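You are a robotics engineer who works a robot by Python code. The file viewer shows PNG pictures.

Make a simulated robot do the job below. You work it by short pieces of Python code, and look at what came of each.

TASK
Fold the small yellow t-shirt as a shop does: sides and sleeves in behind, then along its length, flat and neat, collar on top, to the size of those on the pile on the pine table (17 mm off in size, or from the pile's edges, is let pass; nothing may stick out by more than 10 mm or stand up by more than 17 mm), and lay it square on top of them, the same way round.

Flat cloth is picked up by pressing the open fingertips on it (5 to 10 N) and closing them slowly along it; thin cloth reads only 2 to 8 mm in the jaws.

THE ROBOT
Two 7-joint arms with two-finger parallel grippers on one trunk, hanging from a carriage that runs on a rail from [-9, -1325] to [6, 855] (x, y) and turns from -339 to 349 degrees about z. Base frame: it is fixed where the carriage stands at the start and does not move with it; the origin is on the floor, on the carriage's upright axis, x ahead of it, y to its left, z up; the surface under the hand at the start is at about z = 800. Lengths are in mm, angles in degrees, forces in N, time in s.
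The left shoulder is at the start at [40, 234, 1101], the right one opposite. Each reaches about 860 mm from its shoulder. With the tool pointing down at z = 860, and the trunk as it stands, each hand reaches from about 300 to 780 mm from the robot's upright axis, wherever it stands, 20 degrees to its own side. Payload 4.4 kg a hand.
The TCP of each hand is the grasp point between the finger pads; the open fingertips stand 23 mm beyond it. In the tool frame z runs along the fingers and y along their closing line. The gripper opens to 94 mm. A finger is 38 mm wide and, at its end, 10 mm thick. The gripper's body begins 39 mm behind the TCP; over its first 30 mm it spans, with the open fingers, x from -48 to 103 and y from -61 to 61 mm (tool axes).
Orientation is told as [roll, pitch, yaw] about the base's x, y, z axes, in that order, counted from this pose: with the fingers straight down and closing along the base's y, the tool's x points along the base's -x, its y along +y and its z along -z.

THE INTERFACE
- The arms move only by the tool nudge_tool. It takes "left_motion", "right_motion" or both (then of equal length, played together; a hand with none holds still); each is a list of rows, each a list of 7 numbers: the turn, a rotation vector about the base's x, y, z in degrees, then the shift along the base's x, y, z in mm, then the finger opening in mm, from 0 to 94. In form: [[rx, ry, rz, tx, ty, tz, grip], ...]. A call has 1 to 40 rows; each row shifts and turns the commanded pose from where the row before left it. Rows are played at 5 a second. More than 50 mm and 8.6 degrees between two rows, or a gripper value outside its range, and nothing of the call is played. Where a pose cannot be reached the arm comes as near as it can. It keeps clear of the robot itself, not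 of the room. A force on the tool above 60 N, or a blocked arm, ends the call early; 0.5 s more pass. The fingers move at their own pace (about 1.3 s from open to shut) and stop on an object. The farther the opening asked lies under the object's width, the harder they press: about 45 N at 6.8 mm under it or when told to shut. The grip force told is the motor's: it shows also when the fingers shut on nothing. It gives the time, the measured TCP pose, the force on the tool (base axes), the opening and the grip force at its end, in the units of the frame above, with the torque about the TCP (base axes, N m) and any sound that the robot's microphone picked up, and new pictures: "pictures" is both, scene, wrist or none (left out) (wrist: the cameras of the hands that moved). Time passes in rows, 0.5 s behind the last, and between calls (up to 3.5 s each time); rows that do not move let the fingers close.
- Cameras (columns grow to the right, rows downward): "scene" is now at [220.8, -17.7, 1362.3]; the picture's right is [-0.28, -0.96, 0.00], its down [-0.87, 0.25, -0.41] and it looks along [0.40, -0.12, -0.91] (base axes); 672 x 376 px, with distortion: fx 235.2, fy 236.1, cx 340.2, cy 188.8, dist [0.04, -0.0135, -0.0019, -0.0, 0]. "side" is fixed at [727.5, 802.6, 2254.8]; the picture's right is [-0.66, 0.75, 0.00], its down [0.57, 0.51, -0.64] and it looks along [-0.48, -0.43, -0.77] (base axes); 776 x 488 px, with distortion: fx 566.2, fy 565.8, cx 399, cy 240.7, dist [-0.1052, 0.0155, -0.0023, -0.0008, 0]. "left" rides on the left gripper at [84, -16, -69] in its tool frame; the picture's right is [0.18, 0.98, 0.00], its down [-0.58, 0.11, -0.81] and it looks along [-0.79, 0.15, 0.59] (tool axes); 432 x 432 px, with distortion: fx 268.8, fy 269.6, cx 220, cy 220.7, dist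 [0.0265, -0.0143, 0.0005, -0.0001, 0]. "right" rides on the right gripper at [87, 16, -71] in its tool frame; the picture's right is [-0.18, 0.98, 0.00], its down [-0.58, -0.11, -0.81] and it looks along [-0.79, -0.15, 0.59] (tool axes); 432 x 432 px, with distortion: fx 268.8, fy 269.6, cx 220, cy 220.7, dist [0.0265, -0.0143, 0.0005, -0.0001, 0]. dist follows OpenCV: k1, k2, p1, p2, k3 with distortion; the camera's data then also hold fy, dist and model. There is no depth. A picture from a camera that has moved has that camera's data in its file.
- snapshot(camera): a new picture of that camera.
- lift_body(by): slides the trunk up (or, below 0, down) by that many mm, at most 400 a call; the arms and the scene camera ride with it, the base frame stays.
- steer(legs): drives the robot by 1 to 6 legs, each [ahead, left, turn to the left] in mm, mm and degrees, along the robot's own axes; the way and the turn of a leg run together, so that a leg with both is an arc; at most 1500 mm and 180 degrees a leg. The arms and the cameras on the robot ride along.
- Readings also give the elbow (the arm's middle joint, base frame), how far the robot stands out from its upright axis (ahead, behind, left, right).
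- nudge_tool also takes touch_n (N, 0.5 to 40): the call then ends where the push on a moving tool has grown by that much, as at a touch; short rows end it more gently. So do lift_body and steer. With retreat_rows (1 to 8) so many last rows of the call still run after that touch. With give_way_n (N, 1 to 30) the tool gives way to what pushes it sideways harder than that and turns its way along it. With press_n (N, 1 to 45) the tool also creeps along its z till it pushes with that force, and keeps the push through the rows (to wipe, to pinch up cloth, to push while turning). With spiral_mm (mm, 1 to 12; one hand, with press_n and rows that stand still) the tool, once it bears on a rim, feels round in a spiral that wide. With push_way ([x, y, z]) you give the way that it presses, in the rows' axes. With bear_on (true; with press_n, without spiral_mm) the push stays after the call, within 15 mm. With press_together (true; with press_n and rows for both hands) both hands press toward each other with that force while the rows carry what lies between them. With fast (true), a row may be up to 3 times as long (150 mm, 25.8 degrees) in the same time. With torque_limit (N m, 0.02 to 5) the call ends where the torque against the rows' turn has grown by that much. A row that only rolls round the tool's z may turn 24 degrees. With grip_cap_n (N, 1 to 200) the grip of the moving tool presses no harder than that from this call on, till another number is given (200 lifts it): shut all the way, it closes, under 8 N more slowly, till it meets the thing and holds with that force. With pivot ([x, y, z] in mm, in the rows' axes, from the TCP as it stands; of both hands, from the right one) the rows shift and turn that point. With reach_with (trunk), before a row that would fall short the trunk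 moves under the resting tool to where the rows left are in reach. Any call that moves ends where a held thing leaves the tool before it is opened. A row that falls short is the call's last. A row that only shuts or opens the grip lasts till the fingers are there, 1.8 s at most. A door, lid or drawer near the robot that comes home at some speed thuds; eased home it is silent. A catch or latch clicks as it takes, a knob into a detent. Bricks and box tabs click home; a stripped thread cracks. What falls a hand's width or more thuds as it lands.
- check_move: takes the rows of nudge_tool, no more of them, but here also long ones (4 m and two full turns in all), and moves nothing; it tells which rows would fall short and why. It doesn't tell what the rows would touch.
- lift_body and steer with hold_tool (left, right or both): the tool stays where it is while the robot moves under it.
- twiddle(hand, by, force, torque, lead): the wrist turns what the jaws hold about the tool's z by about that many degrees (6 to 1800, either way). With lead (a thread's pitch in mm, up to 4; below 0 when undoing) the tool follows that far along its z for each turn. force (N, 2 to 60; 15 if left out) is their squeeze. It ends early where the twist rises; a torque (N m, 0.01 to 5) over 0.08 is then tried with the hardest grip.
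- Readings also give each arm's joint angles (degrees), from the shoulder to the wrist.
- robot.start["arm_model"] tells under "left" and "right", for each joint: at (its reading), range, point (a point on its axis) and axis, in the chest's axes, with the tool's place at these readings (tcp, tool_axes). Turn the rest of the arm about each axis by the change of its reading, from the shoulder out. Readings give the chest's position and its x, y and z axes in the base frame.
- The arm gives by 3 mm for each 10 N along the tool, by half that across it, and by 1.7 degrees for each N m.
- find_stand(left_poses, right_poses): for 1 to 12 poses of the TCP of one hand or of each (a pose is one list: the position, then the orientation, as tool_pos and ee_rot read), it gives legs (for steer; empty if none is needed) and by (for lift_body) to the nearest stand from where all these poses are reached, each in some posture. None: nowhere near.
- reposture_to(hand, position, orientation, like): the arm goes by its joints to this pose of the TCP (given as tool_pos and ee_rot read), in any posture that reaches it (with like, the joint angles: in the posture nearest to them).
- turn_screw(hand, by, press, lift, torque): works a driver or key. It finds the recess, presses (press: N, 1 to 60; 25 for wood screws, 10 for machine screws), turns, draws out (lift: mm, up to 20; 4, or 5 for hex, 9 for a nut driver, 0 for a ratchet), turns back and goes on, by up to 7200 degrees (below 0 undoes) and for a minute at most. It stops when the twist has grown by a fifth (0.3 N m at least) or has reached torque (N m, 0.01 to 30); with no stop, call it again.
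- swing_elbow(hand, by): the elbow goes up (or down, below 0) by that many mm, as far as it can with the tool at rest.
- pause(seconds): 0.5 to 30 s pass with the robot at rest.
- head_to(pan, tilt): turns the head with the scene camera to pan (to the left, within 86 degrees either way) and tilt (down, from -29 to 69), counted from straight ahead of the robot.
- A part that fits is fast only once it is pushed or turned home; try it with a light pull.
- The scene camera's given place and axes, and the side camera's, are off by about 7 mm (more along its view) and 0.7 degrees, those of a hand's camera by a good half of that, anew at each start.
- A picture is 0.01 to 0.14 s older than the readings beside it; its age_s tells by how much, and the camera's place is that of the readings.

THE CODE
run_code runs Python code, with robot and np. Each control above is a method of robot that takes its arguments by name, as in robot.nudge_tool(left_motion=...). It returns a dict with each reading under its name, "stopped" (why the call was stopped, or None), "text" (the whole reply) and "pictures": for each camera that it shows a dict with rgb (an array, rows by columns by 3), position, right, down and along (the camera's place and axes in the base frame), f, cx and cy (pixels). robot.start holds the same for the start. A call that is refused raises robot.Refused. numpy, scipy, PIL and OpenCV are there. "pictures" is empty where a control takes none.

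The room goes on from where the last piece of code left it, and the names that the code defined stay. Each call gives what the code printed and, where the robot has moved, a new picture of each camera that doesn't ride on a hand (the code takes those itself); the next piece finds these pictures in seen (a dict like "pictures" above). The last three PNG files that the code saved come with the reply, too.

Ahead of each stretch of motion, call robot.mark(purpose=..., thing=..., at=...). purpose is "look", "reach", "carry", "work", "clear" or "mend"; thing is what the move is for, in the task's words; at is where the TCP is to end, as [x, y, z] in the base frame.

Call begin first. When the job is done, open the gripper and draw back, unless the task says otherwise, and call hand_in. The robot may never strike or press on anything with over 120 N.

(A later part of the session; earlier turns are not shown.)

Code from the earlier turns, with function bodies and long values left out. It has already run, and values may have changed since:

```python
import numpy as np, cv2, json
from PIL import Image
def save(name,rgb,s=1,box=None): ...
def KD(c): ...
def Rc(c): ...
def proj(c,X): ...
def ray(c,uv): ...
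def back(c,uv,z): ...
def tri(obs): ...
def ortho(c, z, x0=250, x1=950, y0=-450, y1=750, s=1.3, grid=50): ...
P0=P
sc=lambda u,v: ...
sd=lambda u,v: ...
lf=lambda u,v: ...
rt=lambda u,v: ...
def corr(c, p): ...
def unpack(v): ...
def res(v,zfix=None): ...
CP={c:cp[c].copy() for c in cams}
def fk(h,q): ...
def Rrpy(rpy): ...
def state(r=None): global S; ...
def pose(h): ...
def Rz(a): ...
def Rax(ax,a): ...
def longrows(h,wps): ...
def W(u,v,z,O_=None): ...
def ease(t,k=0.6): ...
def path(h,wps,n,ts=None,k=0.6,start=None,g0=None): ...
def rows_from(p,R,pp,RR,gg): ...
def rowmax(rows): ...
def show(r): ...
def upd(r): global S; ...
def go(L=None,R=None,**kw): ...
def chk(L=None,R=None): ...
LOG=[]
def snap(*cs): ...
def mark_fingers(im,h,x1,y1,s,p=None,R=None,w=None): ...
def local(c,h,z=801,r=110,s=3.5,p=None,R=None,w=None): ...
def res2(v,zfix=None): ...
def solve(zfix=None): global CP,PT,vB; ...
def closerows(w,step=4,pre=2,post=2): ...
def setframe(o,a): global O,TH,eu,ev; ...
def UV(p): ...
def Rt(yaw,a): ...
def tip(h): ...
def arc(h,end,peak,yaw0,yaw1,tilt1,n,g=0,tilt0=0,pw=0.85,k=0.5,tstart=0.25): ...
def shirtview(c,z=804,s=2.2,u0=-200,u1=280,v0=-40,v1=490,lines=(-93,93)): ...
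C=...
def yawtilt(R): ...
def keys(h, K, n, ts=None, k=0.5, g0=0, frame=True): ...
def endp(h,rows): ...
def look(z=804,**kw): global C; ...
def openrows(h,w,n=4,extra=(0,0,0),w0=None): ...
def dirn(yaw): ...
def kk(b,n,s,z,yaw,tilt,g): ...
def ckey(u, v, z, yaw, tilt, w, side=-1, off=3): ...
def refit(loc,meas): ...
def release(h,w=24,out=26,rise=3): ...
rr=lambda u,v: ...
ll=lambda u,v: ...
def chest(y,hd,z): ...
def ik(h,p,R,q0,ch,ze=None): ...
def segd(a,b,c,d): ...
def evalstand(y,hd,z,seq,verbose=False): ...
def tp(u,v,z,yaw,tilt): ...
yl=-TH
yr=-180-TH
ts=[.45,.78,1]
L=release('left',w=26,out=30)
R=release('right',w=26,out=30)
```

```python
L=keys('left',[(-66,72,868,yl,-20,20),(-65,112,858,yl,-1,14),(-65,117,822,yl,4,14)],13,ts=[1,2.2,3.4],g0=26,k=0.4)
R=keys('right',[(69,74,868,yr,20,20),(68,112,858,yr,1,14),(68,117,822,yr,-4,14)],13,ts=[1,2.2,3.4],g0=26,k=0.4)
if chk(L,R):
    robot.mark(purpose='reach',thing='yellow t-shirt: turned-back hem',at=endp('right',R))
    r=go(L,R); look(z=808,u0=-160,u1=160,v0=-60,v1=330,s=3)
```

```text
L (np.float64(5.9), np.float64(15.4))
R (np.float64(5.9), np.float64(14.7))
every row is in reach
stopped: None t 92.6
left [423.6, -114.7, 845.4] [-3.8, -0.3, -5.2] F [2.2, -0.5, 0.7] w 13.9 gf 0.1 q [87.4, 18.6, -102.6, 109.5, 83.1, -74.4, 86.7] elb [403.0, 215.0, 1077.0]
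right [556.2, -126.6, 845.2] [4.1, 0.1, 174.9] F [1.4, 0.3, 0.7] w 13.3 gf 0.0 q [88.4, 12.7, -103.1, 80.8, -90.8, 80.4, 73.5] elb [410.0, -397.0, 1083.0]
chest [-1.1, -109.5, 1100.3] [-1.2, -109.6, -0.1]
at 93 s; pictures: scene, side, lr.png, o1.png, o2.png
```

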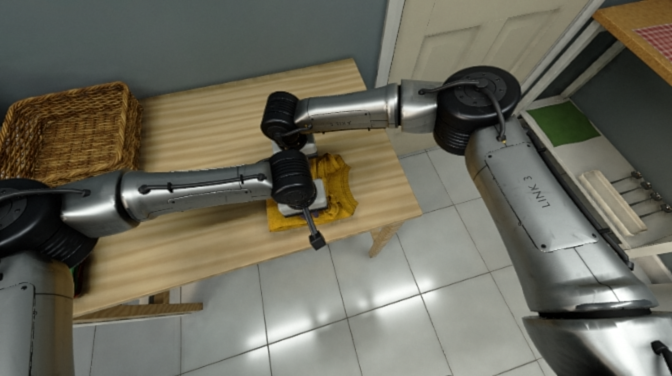

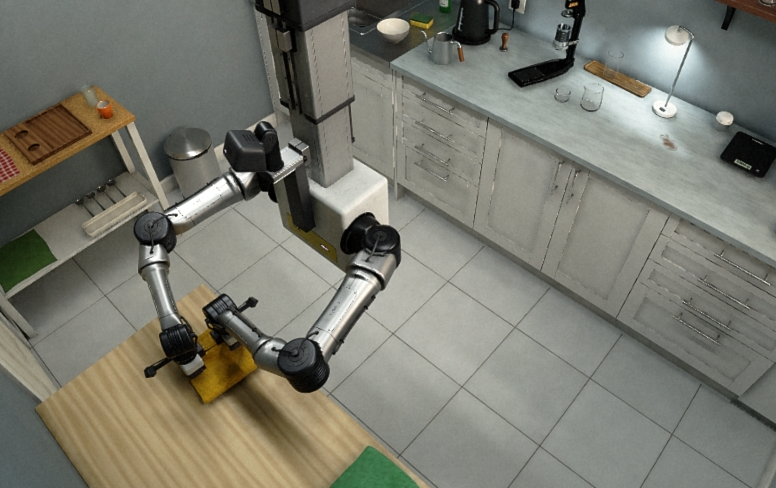

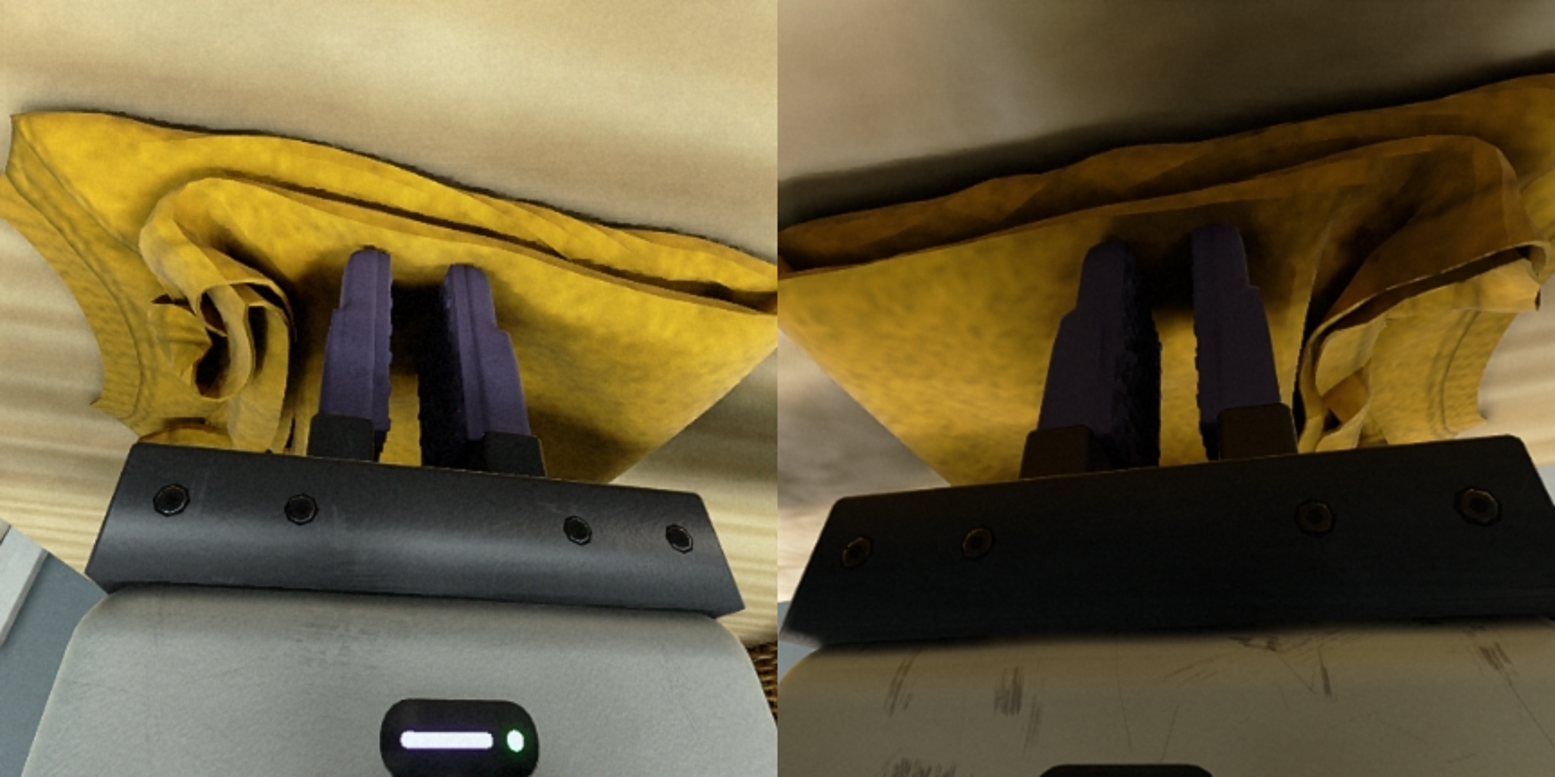

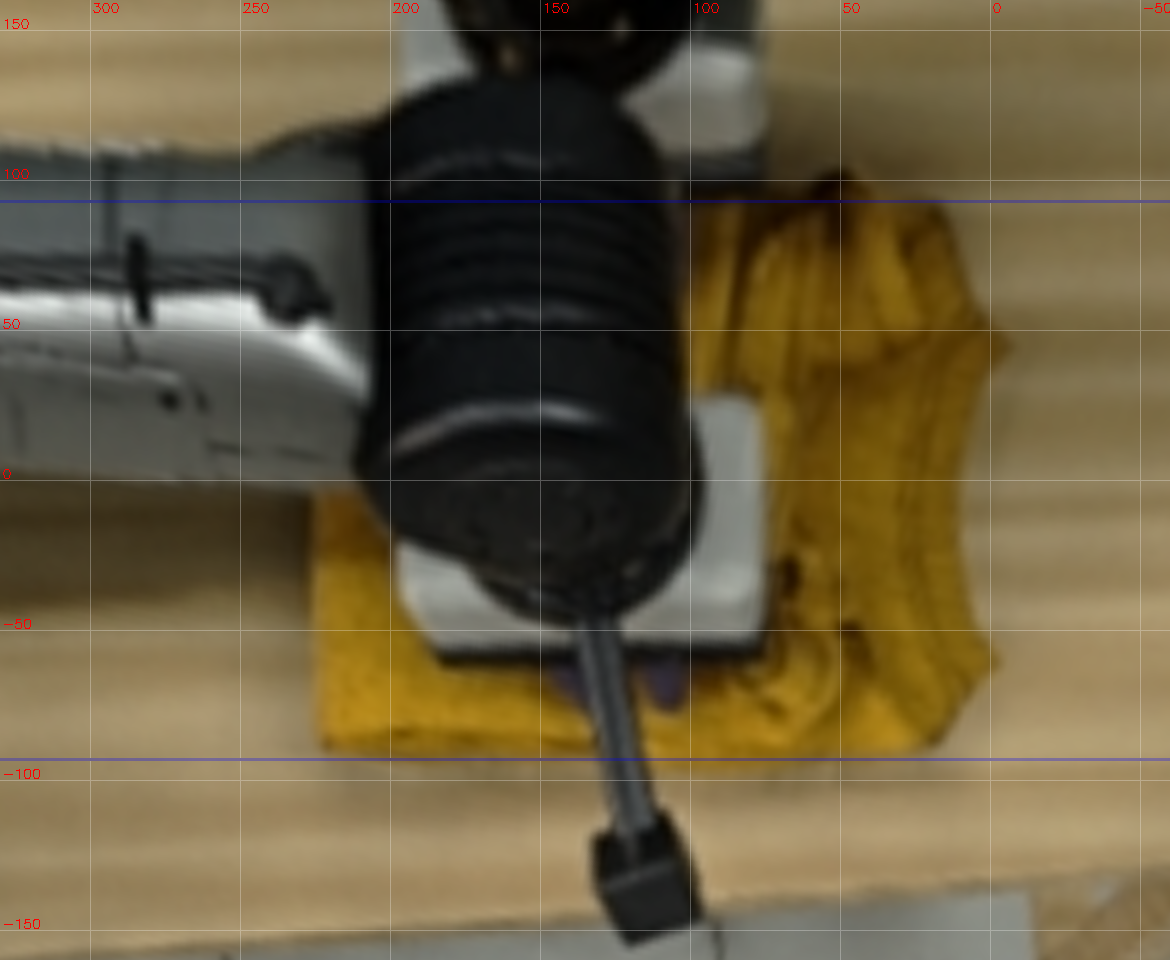

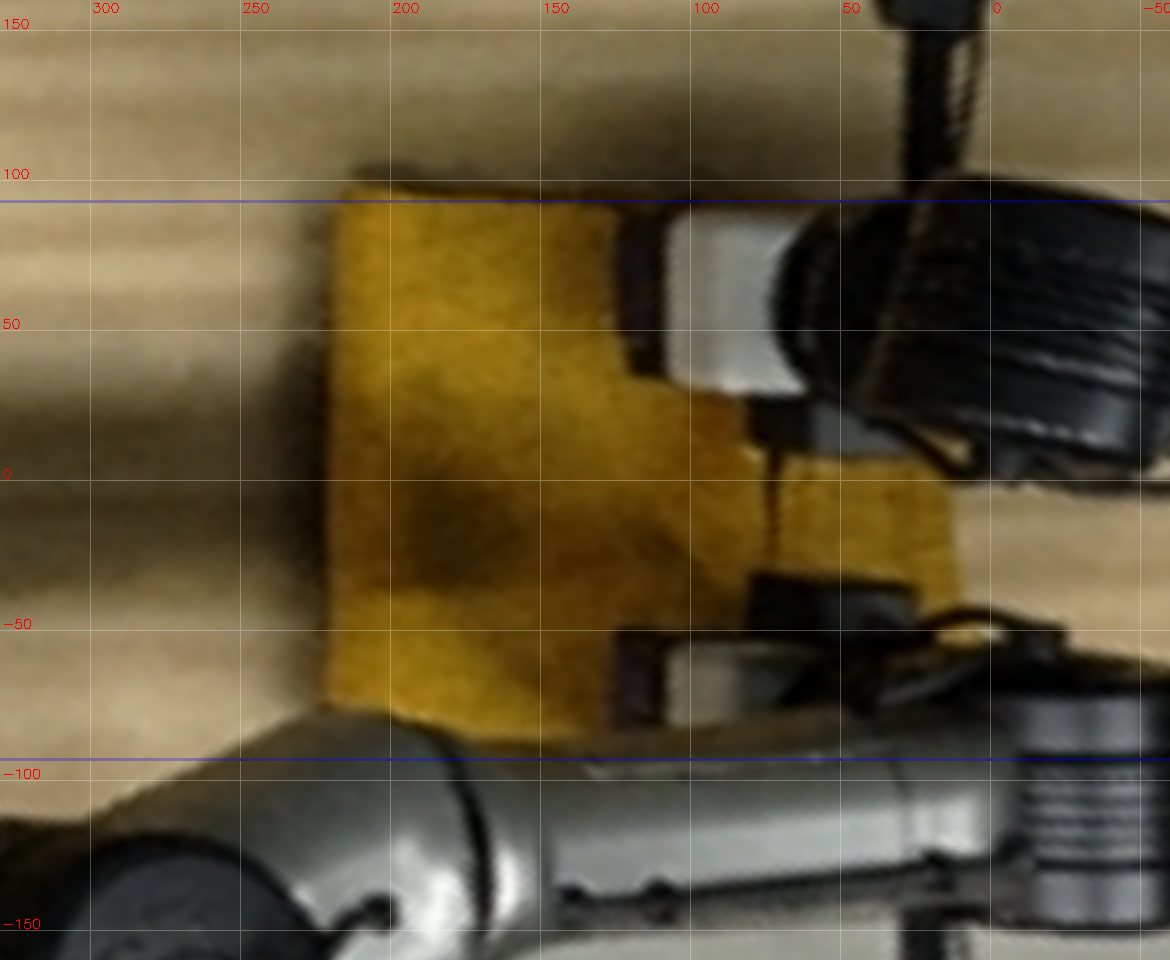

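```python
def sweep(h,side,w0=14,w1=92,n=10,dt=0,pre=5,dz=0):
    # side: sign of tool y on which the pinning finger is
    p,R=pose(h); y=R[:,1]; rv=R[:,0]*dt/pre
    rows=[[float(x) for x in rv]+[0,0,dz/pre,w0] for i in range(pre)]
    st=(w1-w0)/n; y=(Rax(R[:,0],dt)@R)[:,1] if dt else y; d=-side*y*st/2
    for i in range(n+1):
        rows.append([0,0,0]+[float(x) for x in d*(i>0)]+[float(min(w1,w0+st*(i+1)))])
    return rows
L=sweep('left',1,dt=1.5,dz=-5); R=sweep('right',-1,dt=-1.5,dz=-5)
robot.mark(purpose='work',thing='yellow t-shirt: smooth the hem flat',at=endp('right',R))
r=go(L,R,press_n=4); look(z=808,u0=-160,u1=160,v0=-60,v1=330,s=3)
```

```text
stopped: None t 97.2
left [420.9, -153.7, 837.2] [-5.1, 0.0, -5.0] F [-0.3, 1.7, 3.5] w 91.5 gf 0.4 q [85.4, 13.3, -101.6, 105.3, 82.4, -74.0, 88.2] elb [409.0, 181.0, 1064.0]
right [553.8, -166.1, 839.3] [5.4, 0.4, 174.9] F [-0.7, 1.8, 2.5] w 91.8 gf 0.2 q [88.6, 17.7, -104.2, 85.0, -92.1, 80.3, 72.9] elb [404.0, -430.0, 1083.0]
chest [-0.9, -109.4, 1100.3] [-1.2, -109.6, -0.1]
at 97 s; pictures: scene, side, lr.png, o1.png, o2.png
```

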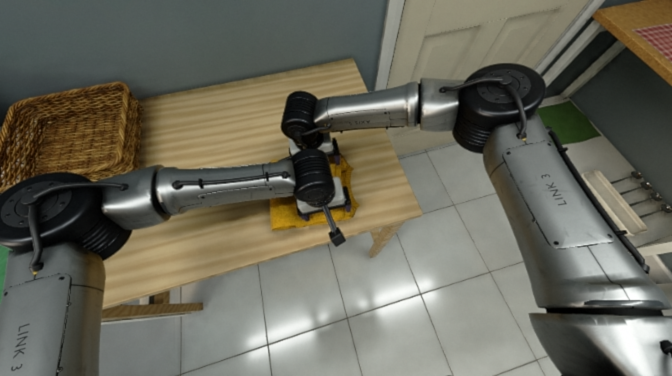

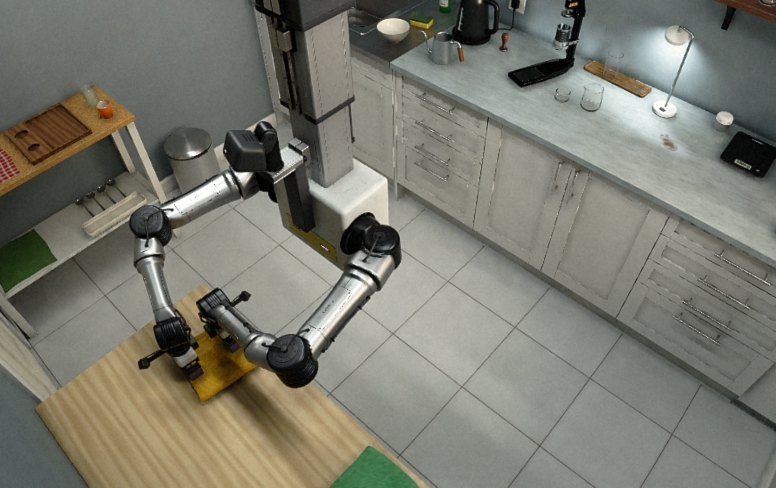

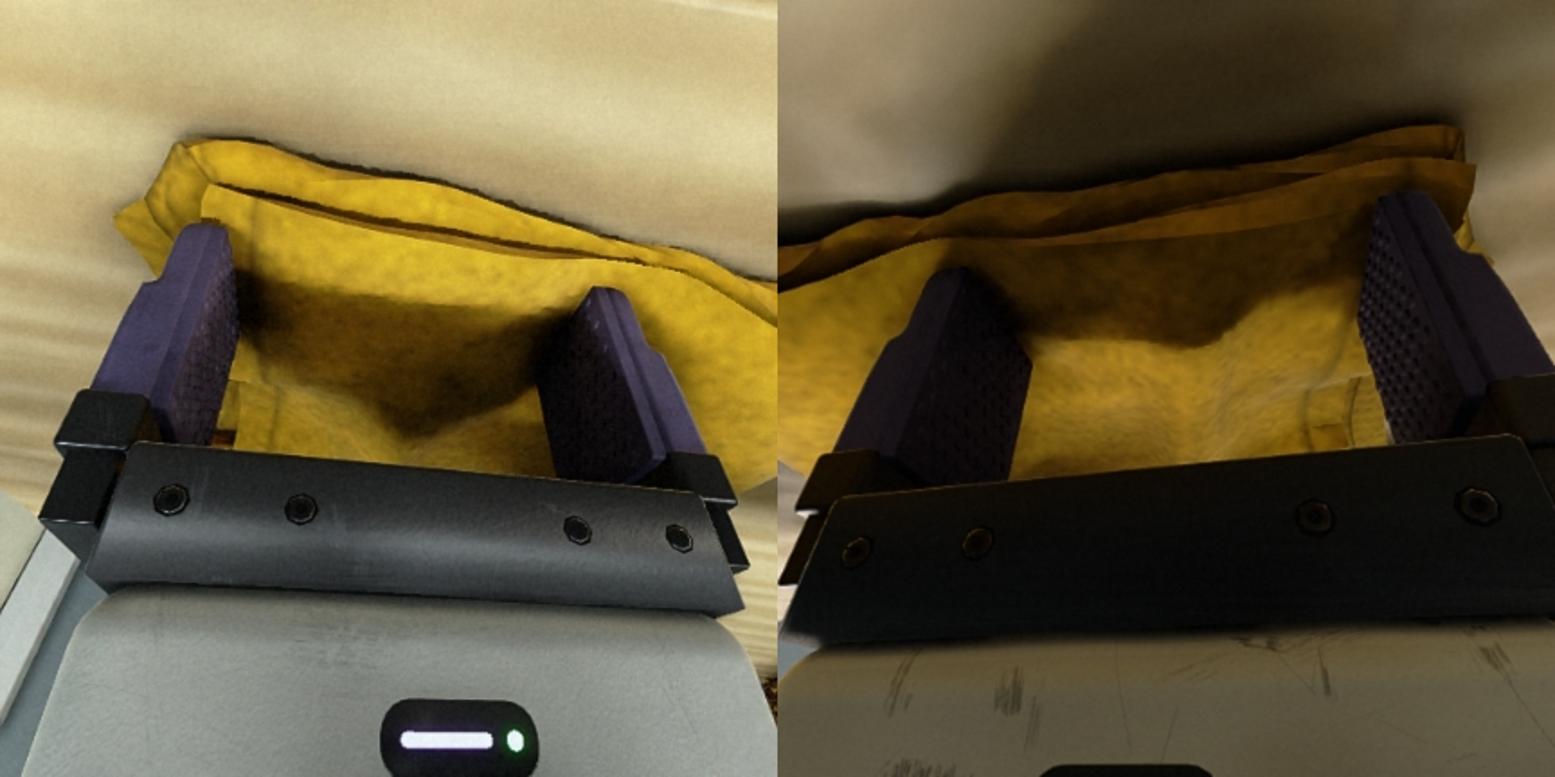

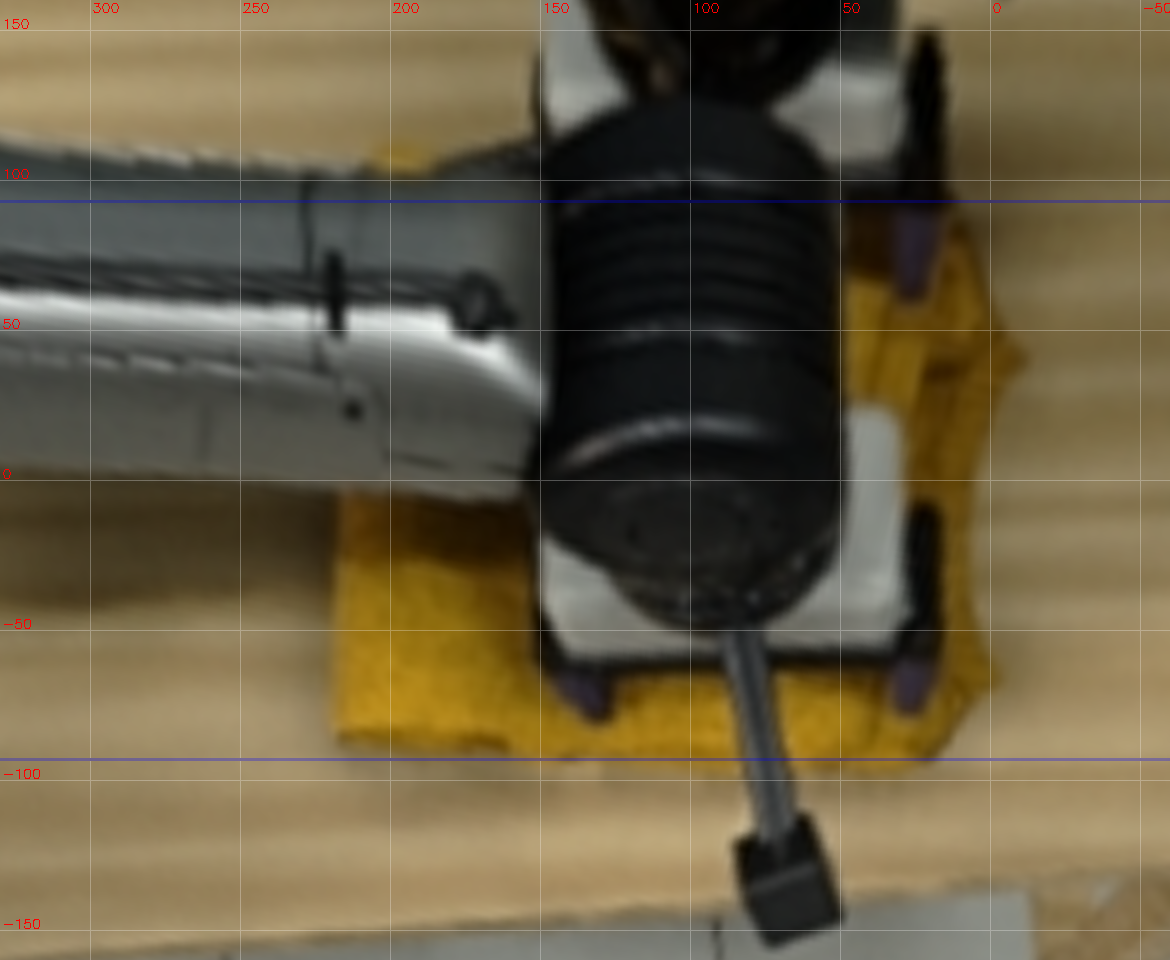

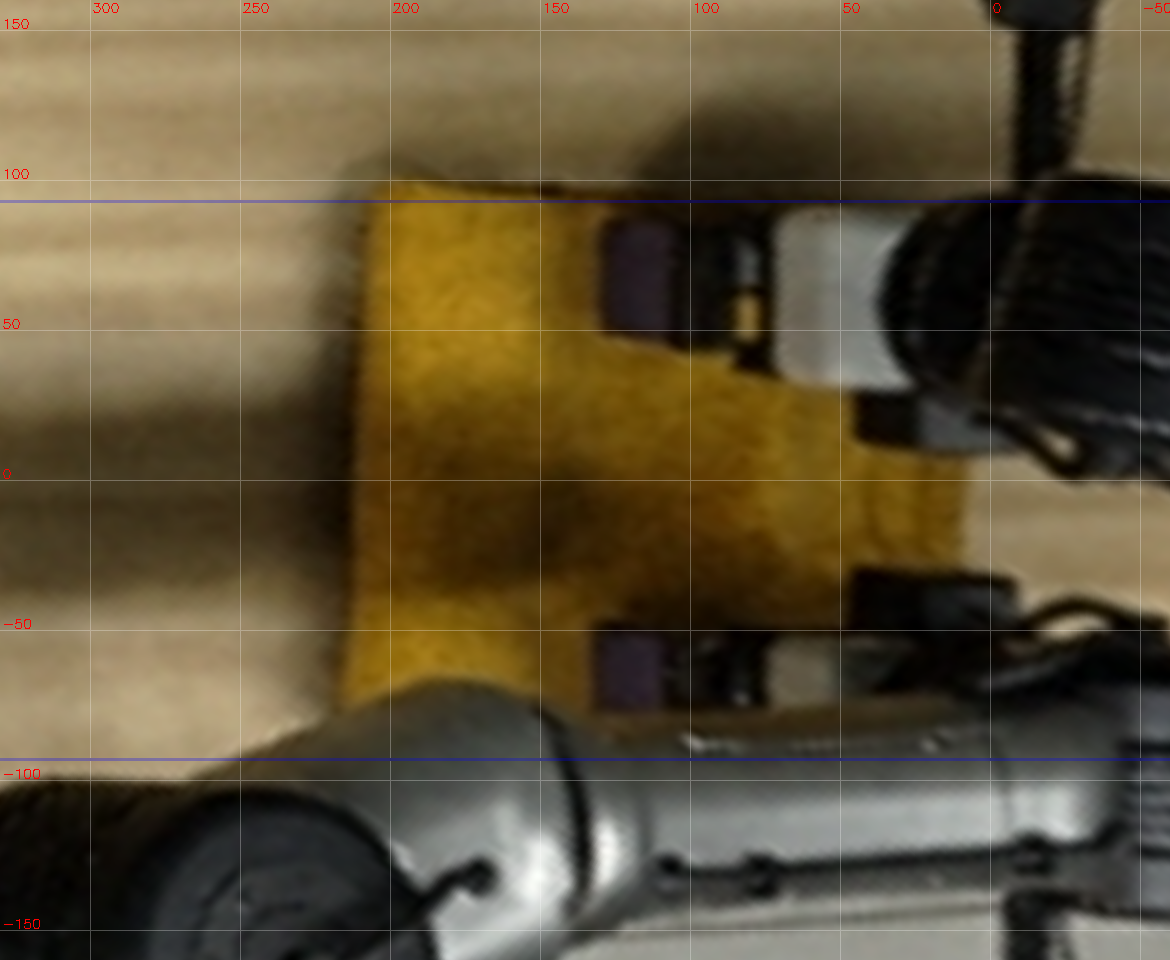

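```python
setframe(W(-12,-7,0)[:2],TH+4.4); yl=-TH; yr=-180-TH
a=UV(tip('left')); b=UV(tip('right')); print(a,b,TH)
L=keys('left',[(a[0],a[1],842,yl+4,5,92),(-66,160,868,yl+1,-6,62),(-66,212,862,yl,-12,46)],13,ts=[1,2.4,3.6],g0=92,k=0.4)
R=keys('right',[(b[0],b[1],842,yr+4,-5,92),(70,160,868,yr+1,6,62),(68,212,862,yr,12,46)],13,ts=[1,2.4,3.6],g0=92,k=0.4)
# the hands lean outward of the fold: fingers point toward the collar
L=keys('left',[(a[0],a[1],842,yl+4,5,92),(-66,160,868,yl+1,10,62),(-66,212,862,yl,15,46)],13,ts=[1,2.4,3.6],g0=92,k=0.4)
R=keys('right',[(b[0],b[1],842,yr+4,-5,92),(70,160,868,yr+1,-10,62),(68,212,862,yr,-15,46)],13,ts=[1,2.4,3.6],g0=92,k=0.4)
if chk(L,R):
    robot.mark(purpose='reach',thing='folded yellow t-shirt: folded end',at=endp('right',R))
    r=go(L,R); look(z=810,u0=-160,u1=160,v0=-60,v1=330,s=3)
```

```text
[-58.42556529  79.92683957] [74.85883629 89.58744475] 9.527211379303365
L (np.float64(1.8), np.float64(27.1))
R (np.float64(1.8), np.float64(23.9))
every row is in reach
stopped: None t 104.2
left [435.0, -19.5, 883.5] [-15.2, -0.3, -9.4] F [1.2, -2.1, 0.7] w 45.6 gf 0.0 q [86.4, 38.8, -96.2, 117.5, 88.8, -69.5, 68.7] elb [350.0, 335.0, 1078.0]
right [567.4, -40.3, 883.9] [15.3, -0.4, 170.4] F [-0.5, -1.2, 0.9] w 46.5 gf 0.0 q [90.8, -6.4, -103.5, 58.6, -86.0, 93.6, 73.8] elb [407.0, -273.1, 1099.0]
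chest [-1.0, -109.7, 1100.9] [-1.2, -109.6, -0.1]
at 104 s; pictures: scene, side, lr.png, o1.png, o2.png
```

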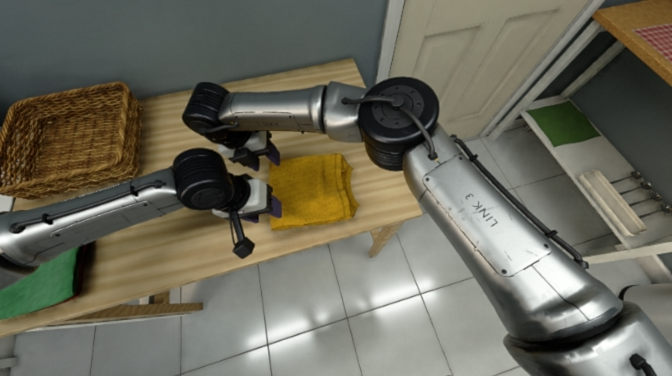

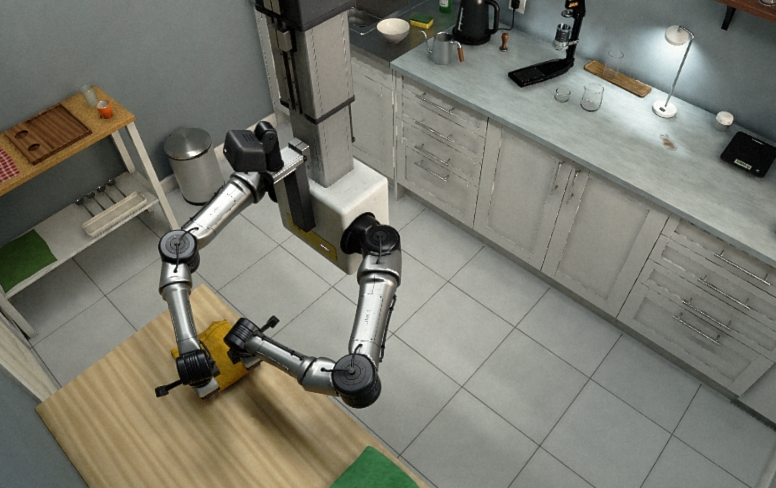

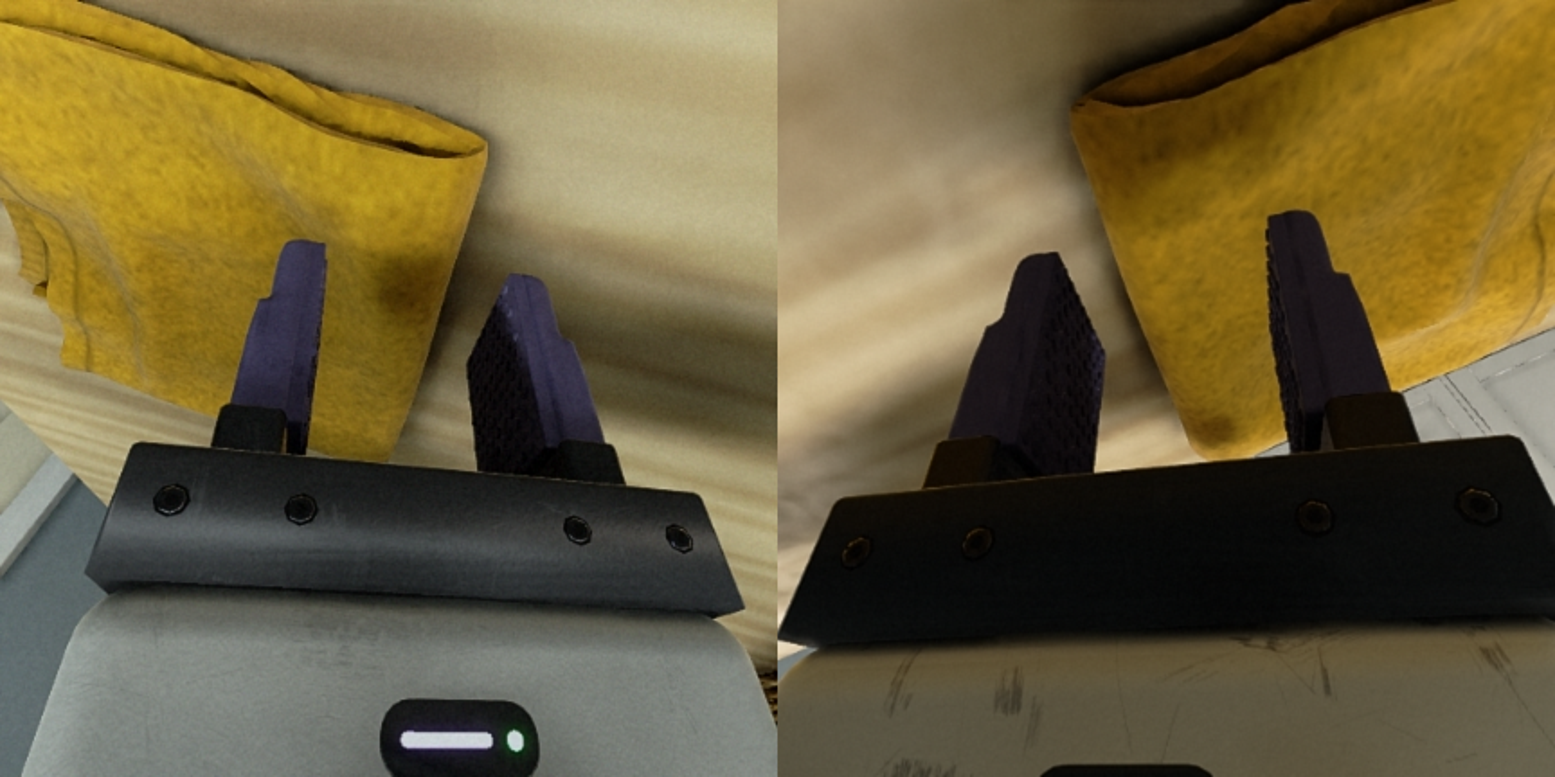

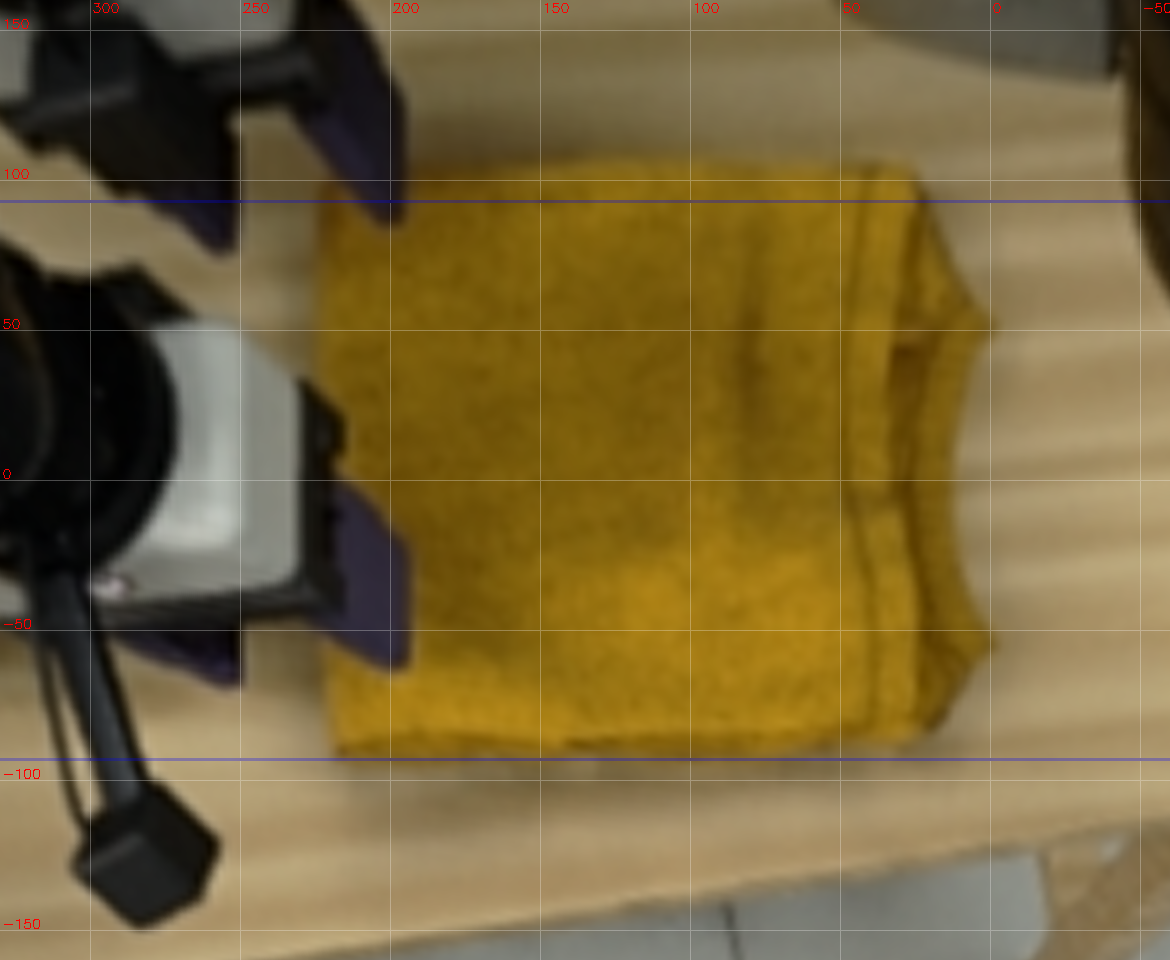

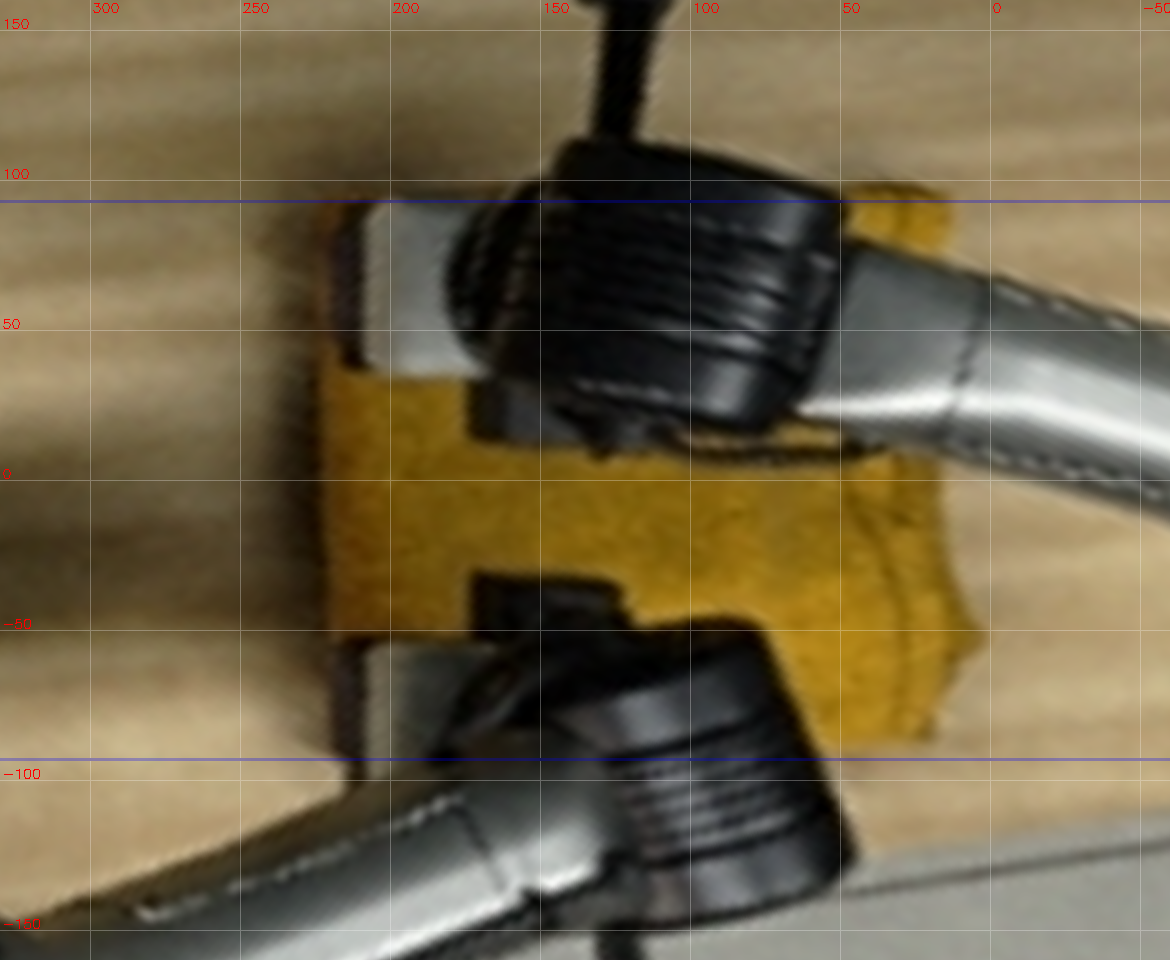

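```python
cs0=corr(P0['scene'],CP['scene']); cl0=corr(P0['left'],CP['left']); cd0=corr(P0['side'],CP['side'])
cs1=[o['scene'] for o in LOG if 'scene' in o and o['scene']['position'][1]<-100][1]
ims=[]
for z in (820,835):
    ims.append(np.hstack([ortho(c,z,350,640,360,610,1.75,25) for c in (cs0,cs1,cl0,cd0)]))
Image.fromarray(np.vstack(ims)).save('o1.png')
# hand-camera glimpses of the pile
g=[]
for o in LOG:
    for h in('left','right'):
        if h in o:
            uv=proj(o[h],[[380,400,820],[580,400,820],[480,400,820]])
            n=((uv>0)&(uv<432)).all(1)&(uv[:,1]<270)
            if n.any(): g.append(o[h]); print(h,np.round(o[h]['position']),np.round(uv).tolist())
Image.fromarray(np.hstack([c['rgb'][:300] for c in g[-4:]])).save('o2.png')
```

```text
left [354. 170. 955.] [[-1000.0, -1000.0], [425.0, 259.0], [521.0, 192.0]]
left [354. 170. 955.] [[-1000.0, -1000.0], [426.0, 259.0], [522.0, 192.0]]
right [661. 145. 942.] [[88.0, 301.0], [-97.0, 204.0], [22.0, 266.0]]
right [ 647.   17. 1003.] [[50.0, 236.0], [-101.0, 129.0], [-10.0, 194.0]]
right [ 646.  -92. 1003.] [[0.0, 238.0], [-155.0, 144.0], [-64.0, 200.0]]
right [ 629. -255.  892.] [[13.0, 173.0], [-97.0, 76.0], [-35.0, 132.0]]
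right [ 628. -262.  927.] [[26.0, 161.0], [-76.0, 62.0], [-18.0, 118.0]]
right [ 629. -263.  927.] [[25.0, 161.0], [-76.0, 62.0], [-19.0, 119.0]]
at 104 s; pictures: o1.png, o2.png
```

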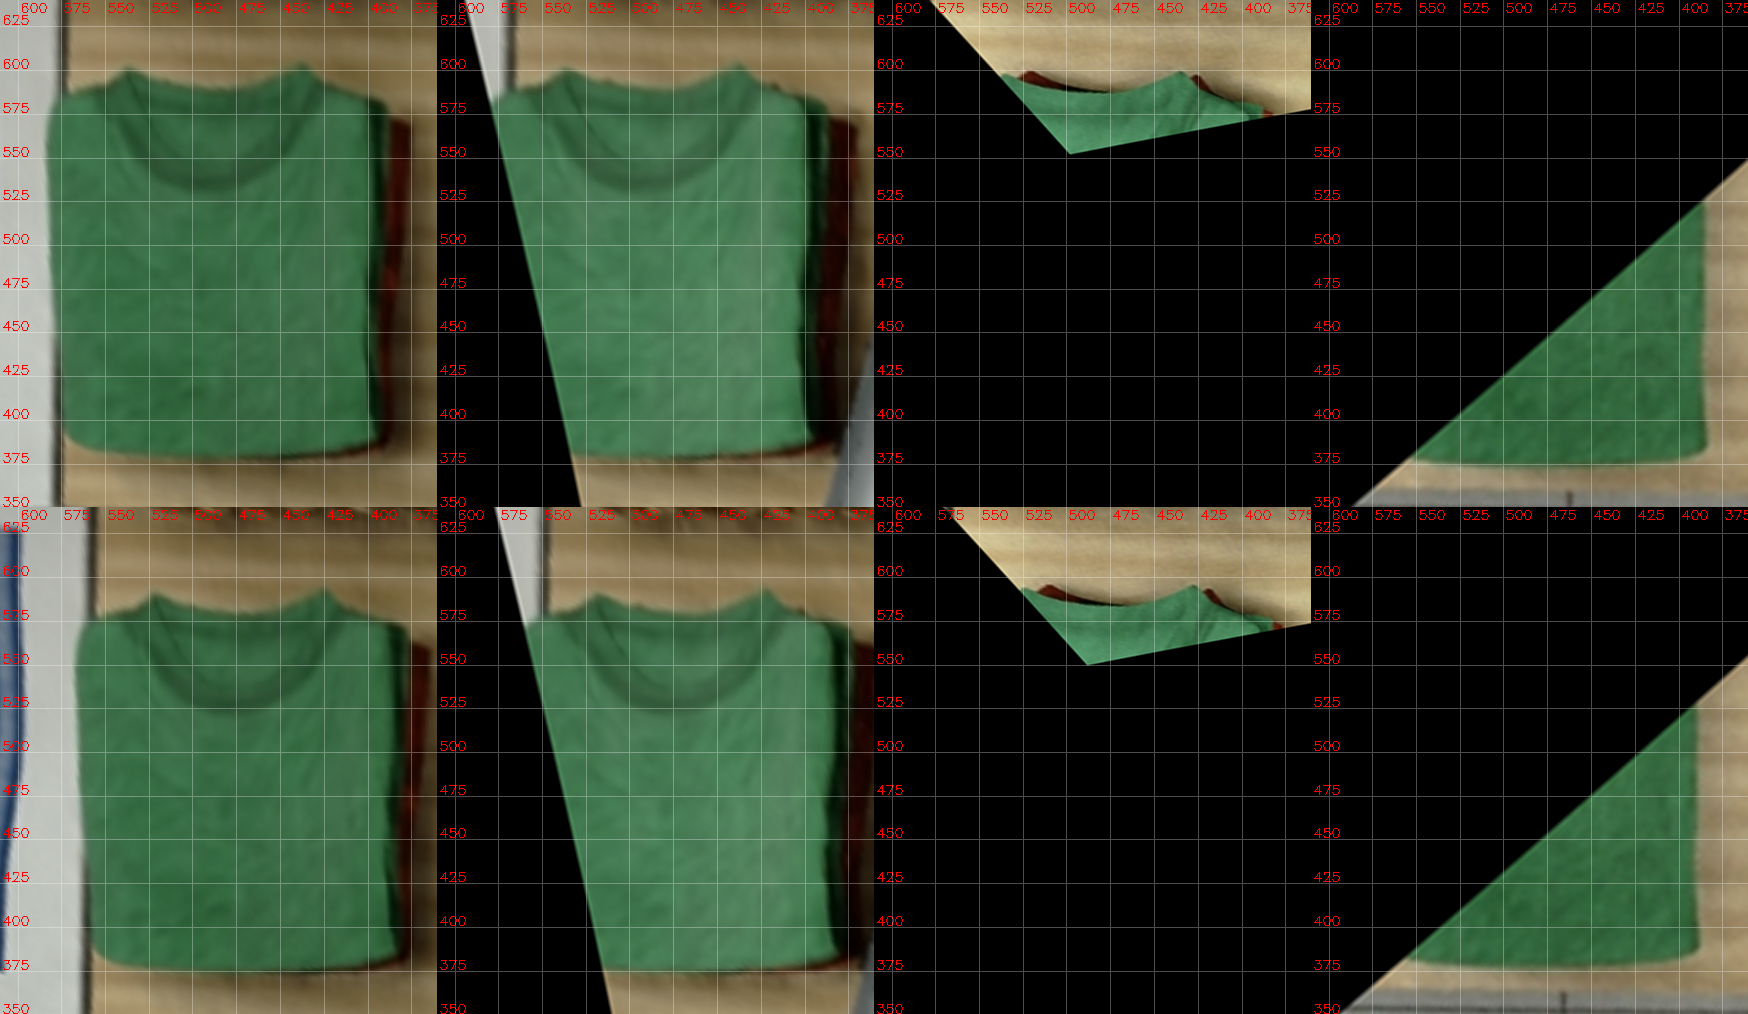

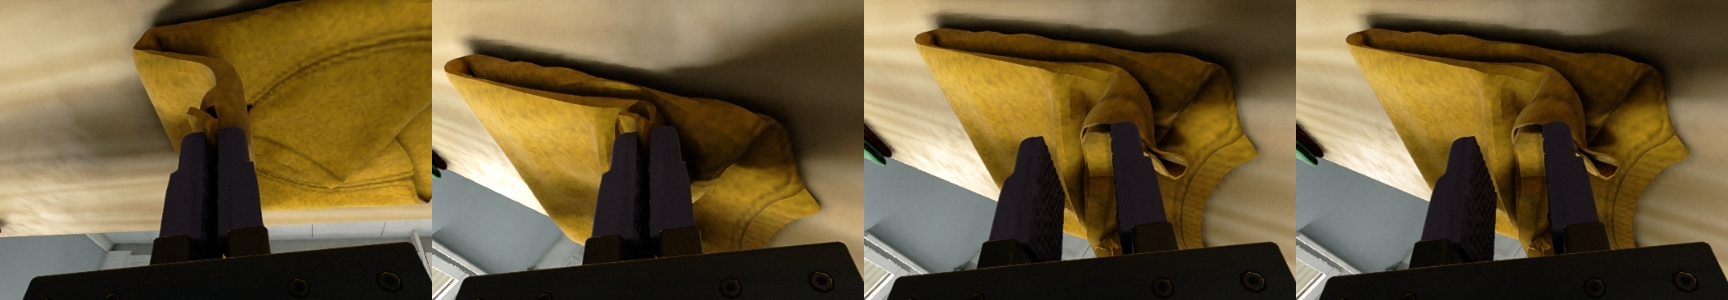

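```python
print('rim near right',tri([(cs0,sc(508,400)),(cl0,lf(487,150))]))
print('rim near left',tri([(cs0,sc(115,470)),(cl0,lf(858,228))]))
print('rim far right',tri([(cs0,sc(497,170)),(cl0,lf(419,415))]))
seq=[(tp(-66,v,z,yl,a),tp(68,v,z,yr,-a)) for v,z,a in[(212,862,15),(222,812,38),(222,900,20),(200,1060,0)]]
for y in (0,60,120):
    print(y); evalstand(y,0,1100,seq,True)
def tw(x,y,z,yaw,tilt):
    R=Rt(yaw,tilt); return np.array([x,y,z])-23*R[:,2],R
seq=[(tw(x,548,z,-89,-a),tw(x,414,z,-269,a)) for x,z,a in[(500,1080,0),(610,1050,0),(500,950,15),(385,846,35),(375,880,35)]]
for zc in (1100,1200):
    print(zc); evalstand(481,0,zc,seq,True)
Image.fromarray(np.hstack([local(C[h],h,809) for h in('left','right')])).save('o1.png')
```

```text
rim near right (array([657.37588128, 294.70500663, 862.75079546]), [array([-0.4,  0.7]), array([-1.2,  1.1])])
rim near left (array([643.92350471, 539.20953006, 898.09563236]), [array([ 0.8, -0.2]), array([1.2, 0. ])])
rim far right (array([909.50043395, 290.15724618, 880.56518653]), [array([0.1, 0.4]), array([-0.2,  0.5])])
0
0.0 125 [  95.   20. -106.  109.   93.  -61.   77.] [  95.   10. -108.   77.  -85.   89.   75.]
0.0 122 [  89.   29. -112.  109.  101.  -34.   59.] [  89.   -6. -118.   57.  -88.  102.   71.]
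0.0 125 [  98.   25. -104.  111.   99.  -58.   74.] [  98.    7. -107.   73.  -83.   96.   74.]
0.0 122 [111.  13. -91. 100. 111. -90.  78.] [ 112.   19. -100.   81.  -69.   90.   70.]
60
0.0 124 [  95.   11. -105.  102.   95.  -60.   80.] [  95.   19. -108.   83.  -87.   89.   73.]
0.0 123 [  89.   20. -112.  104.   99.  -33.   65.] [  89.    4. -114.   67.  -93.  103.   72.]
0.0 124 [  97.   16. -103.  105.   99.  -58.   77.] [  98.   15. -107.   80.  -86.   96.   73.]
0.0 117 [111.   4. -90.  92. 111. -90.  78.] [ 113.   27. -102.   86.  -69.   90.   66.]
120
0.0 121 [  95.    2. -105.   94.   97.  -60.   80.] [  95.   26. -108.   87.  -90.   89.   70.]
0.0 122 [  89.   11. -112.   98.   99.  -32.   69.] [  89.   13. -113.   74.  -97.  103.   71.]
0.0 121 [  97.    6. -103.   97.  100.  -58.   78.] [  98.   23. -107.   85.  -88.   96.   70.]
0.0 111 [111.  -6. -91.  81. 111. -90.  77.] [ 115.   34. -105.   88.  -69.   90.   61.]
1100
0.0 134 [114.  25. -96.  96. 112. -92. -19.] [114.  25. -96.  96. -68.  92. 159.]
0.0 134 [ 111.   16. -104.   70.  112.  -89.  -37.] [ 111.   16. -104.   70.  -68.   89.  141.]
0.5 134 [ 103.   28. -100.  112.   84.  -80.   -4.] [  93.   29.  -89.  112. -101.   89.  172.]
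1.7 135 [  92.   23. -114.  138.   43.  -92.   33.] [  48.   26.  -72.  139. -157.  115.  172.]
15.1 148 [  95.   23. -110.  142.   49.  -94.   33.] [  51.   27.  -69.  142. -152.  115.  172.]
1200
0.0 134 [ 106.   26. -100.  101.  103.  -84.  -15.] [ 106.   26. -100.  101.  -77.   84.  163.]
0.0 134 [ 103.   17. -106.   75.  105.  -82.  -34.] [ 103.   17. -106.   75.  -75.   82.  144.]
0.4 134 [  94.   26. -107.  111.   73.  -74.   -1.] [  80.   29.  -90.  111. -114.   86.  172.]
11.5 137 [  85.   18. -127.  130.   30.  -86.   39.] [  42.   30.  -80.  130. -164.  101.  172.]
6.4 136 [  87.   19. -124.  135.   34.  -89.   39.] [  43.   28.  -77.  135. -164.  107.  172.]
at 104 s; pictures: o1.png
```

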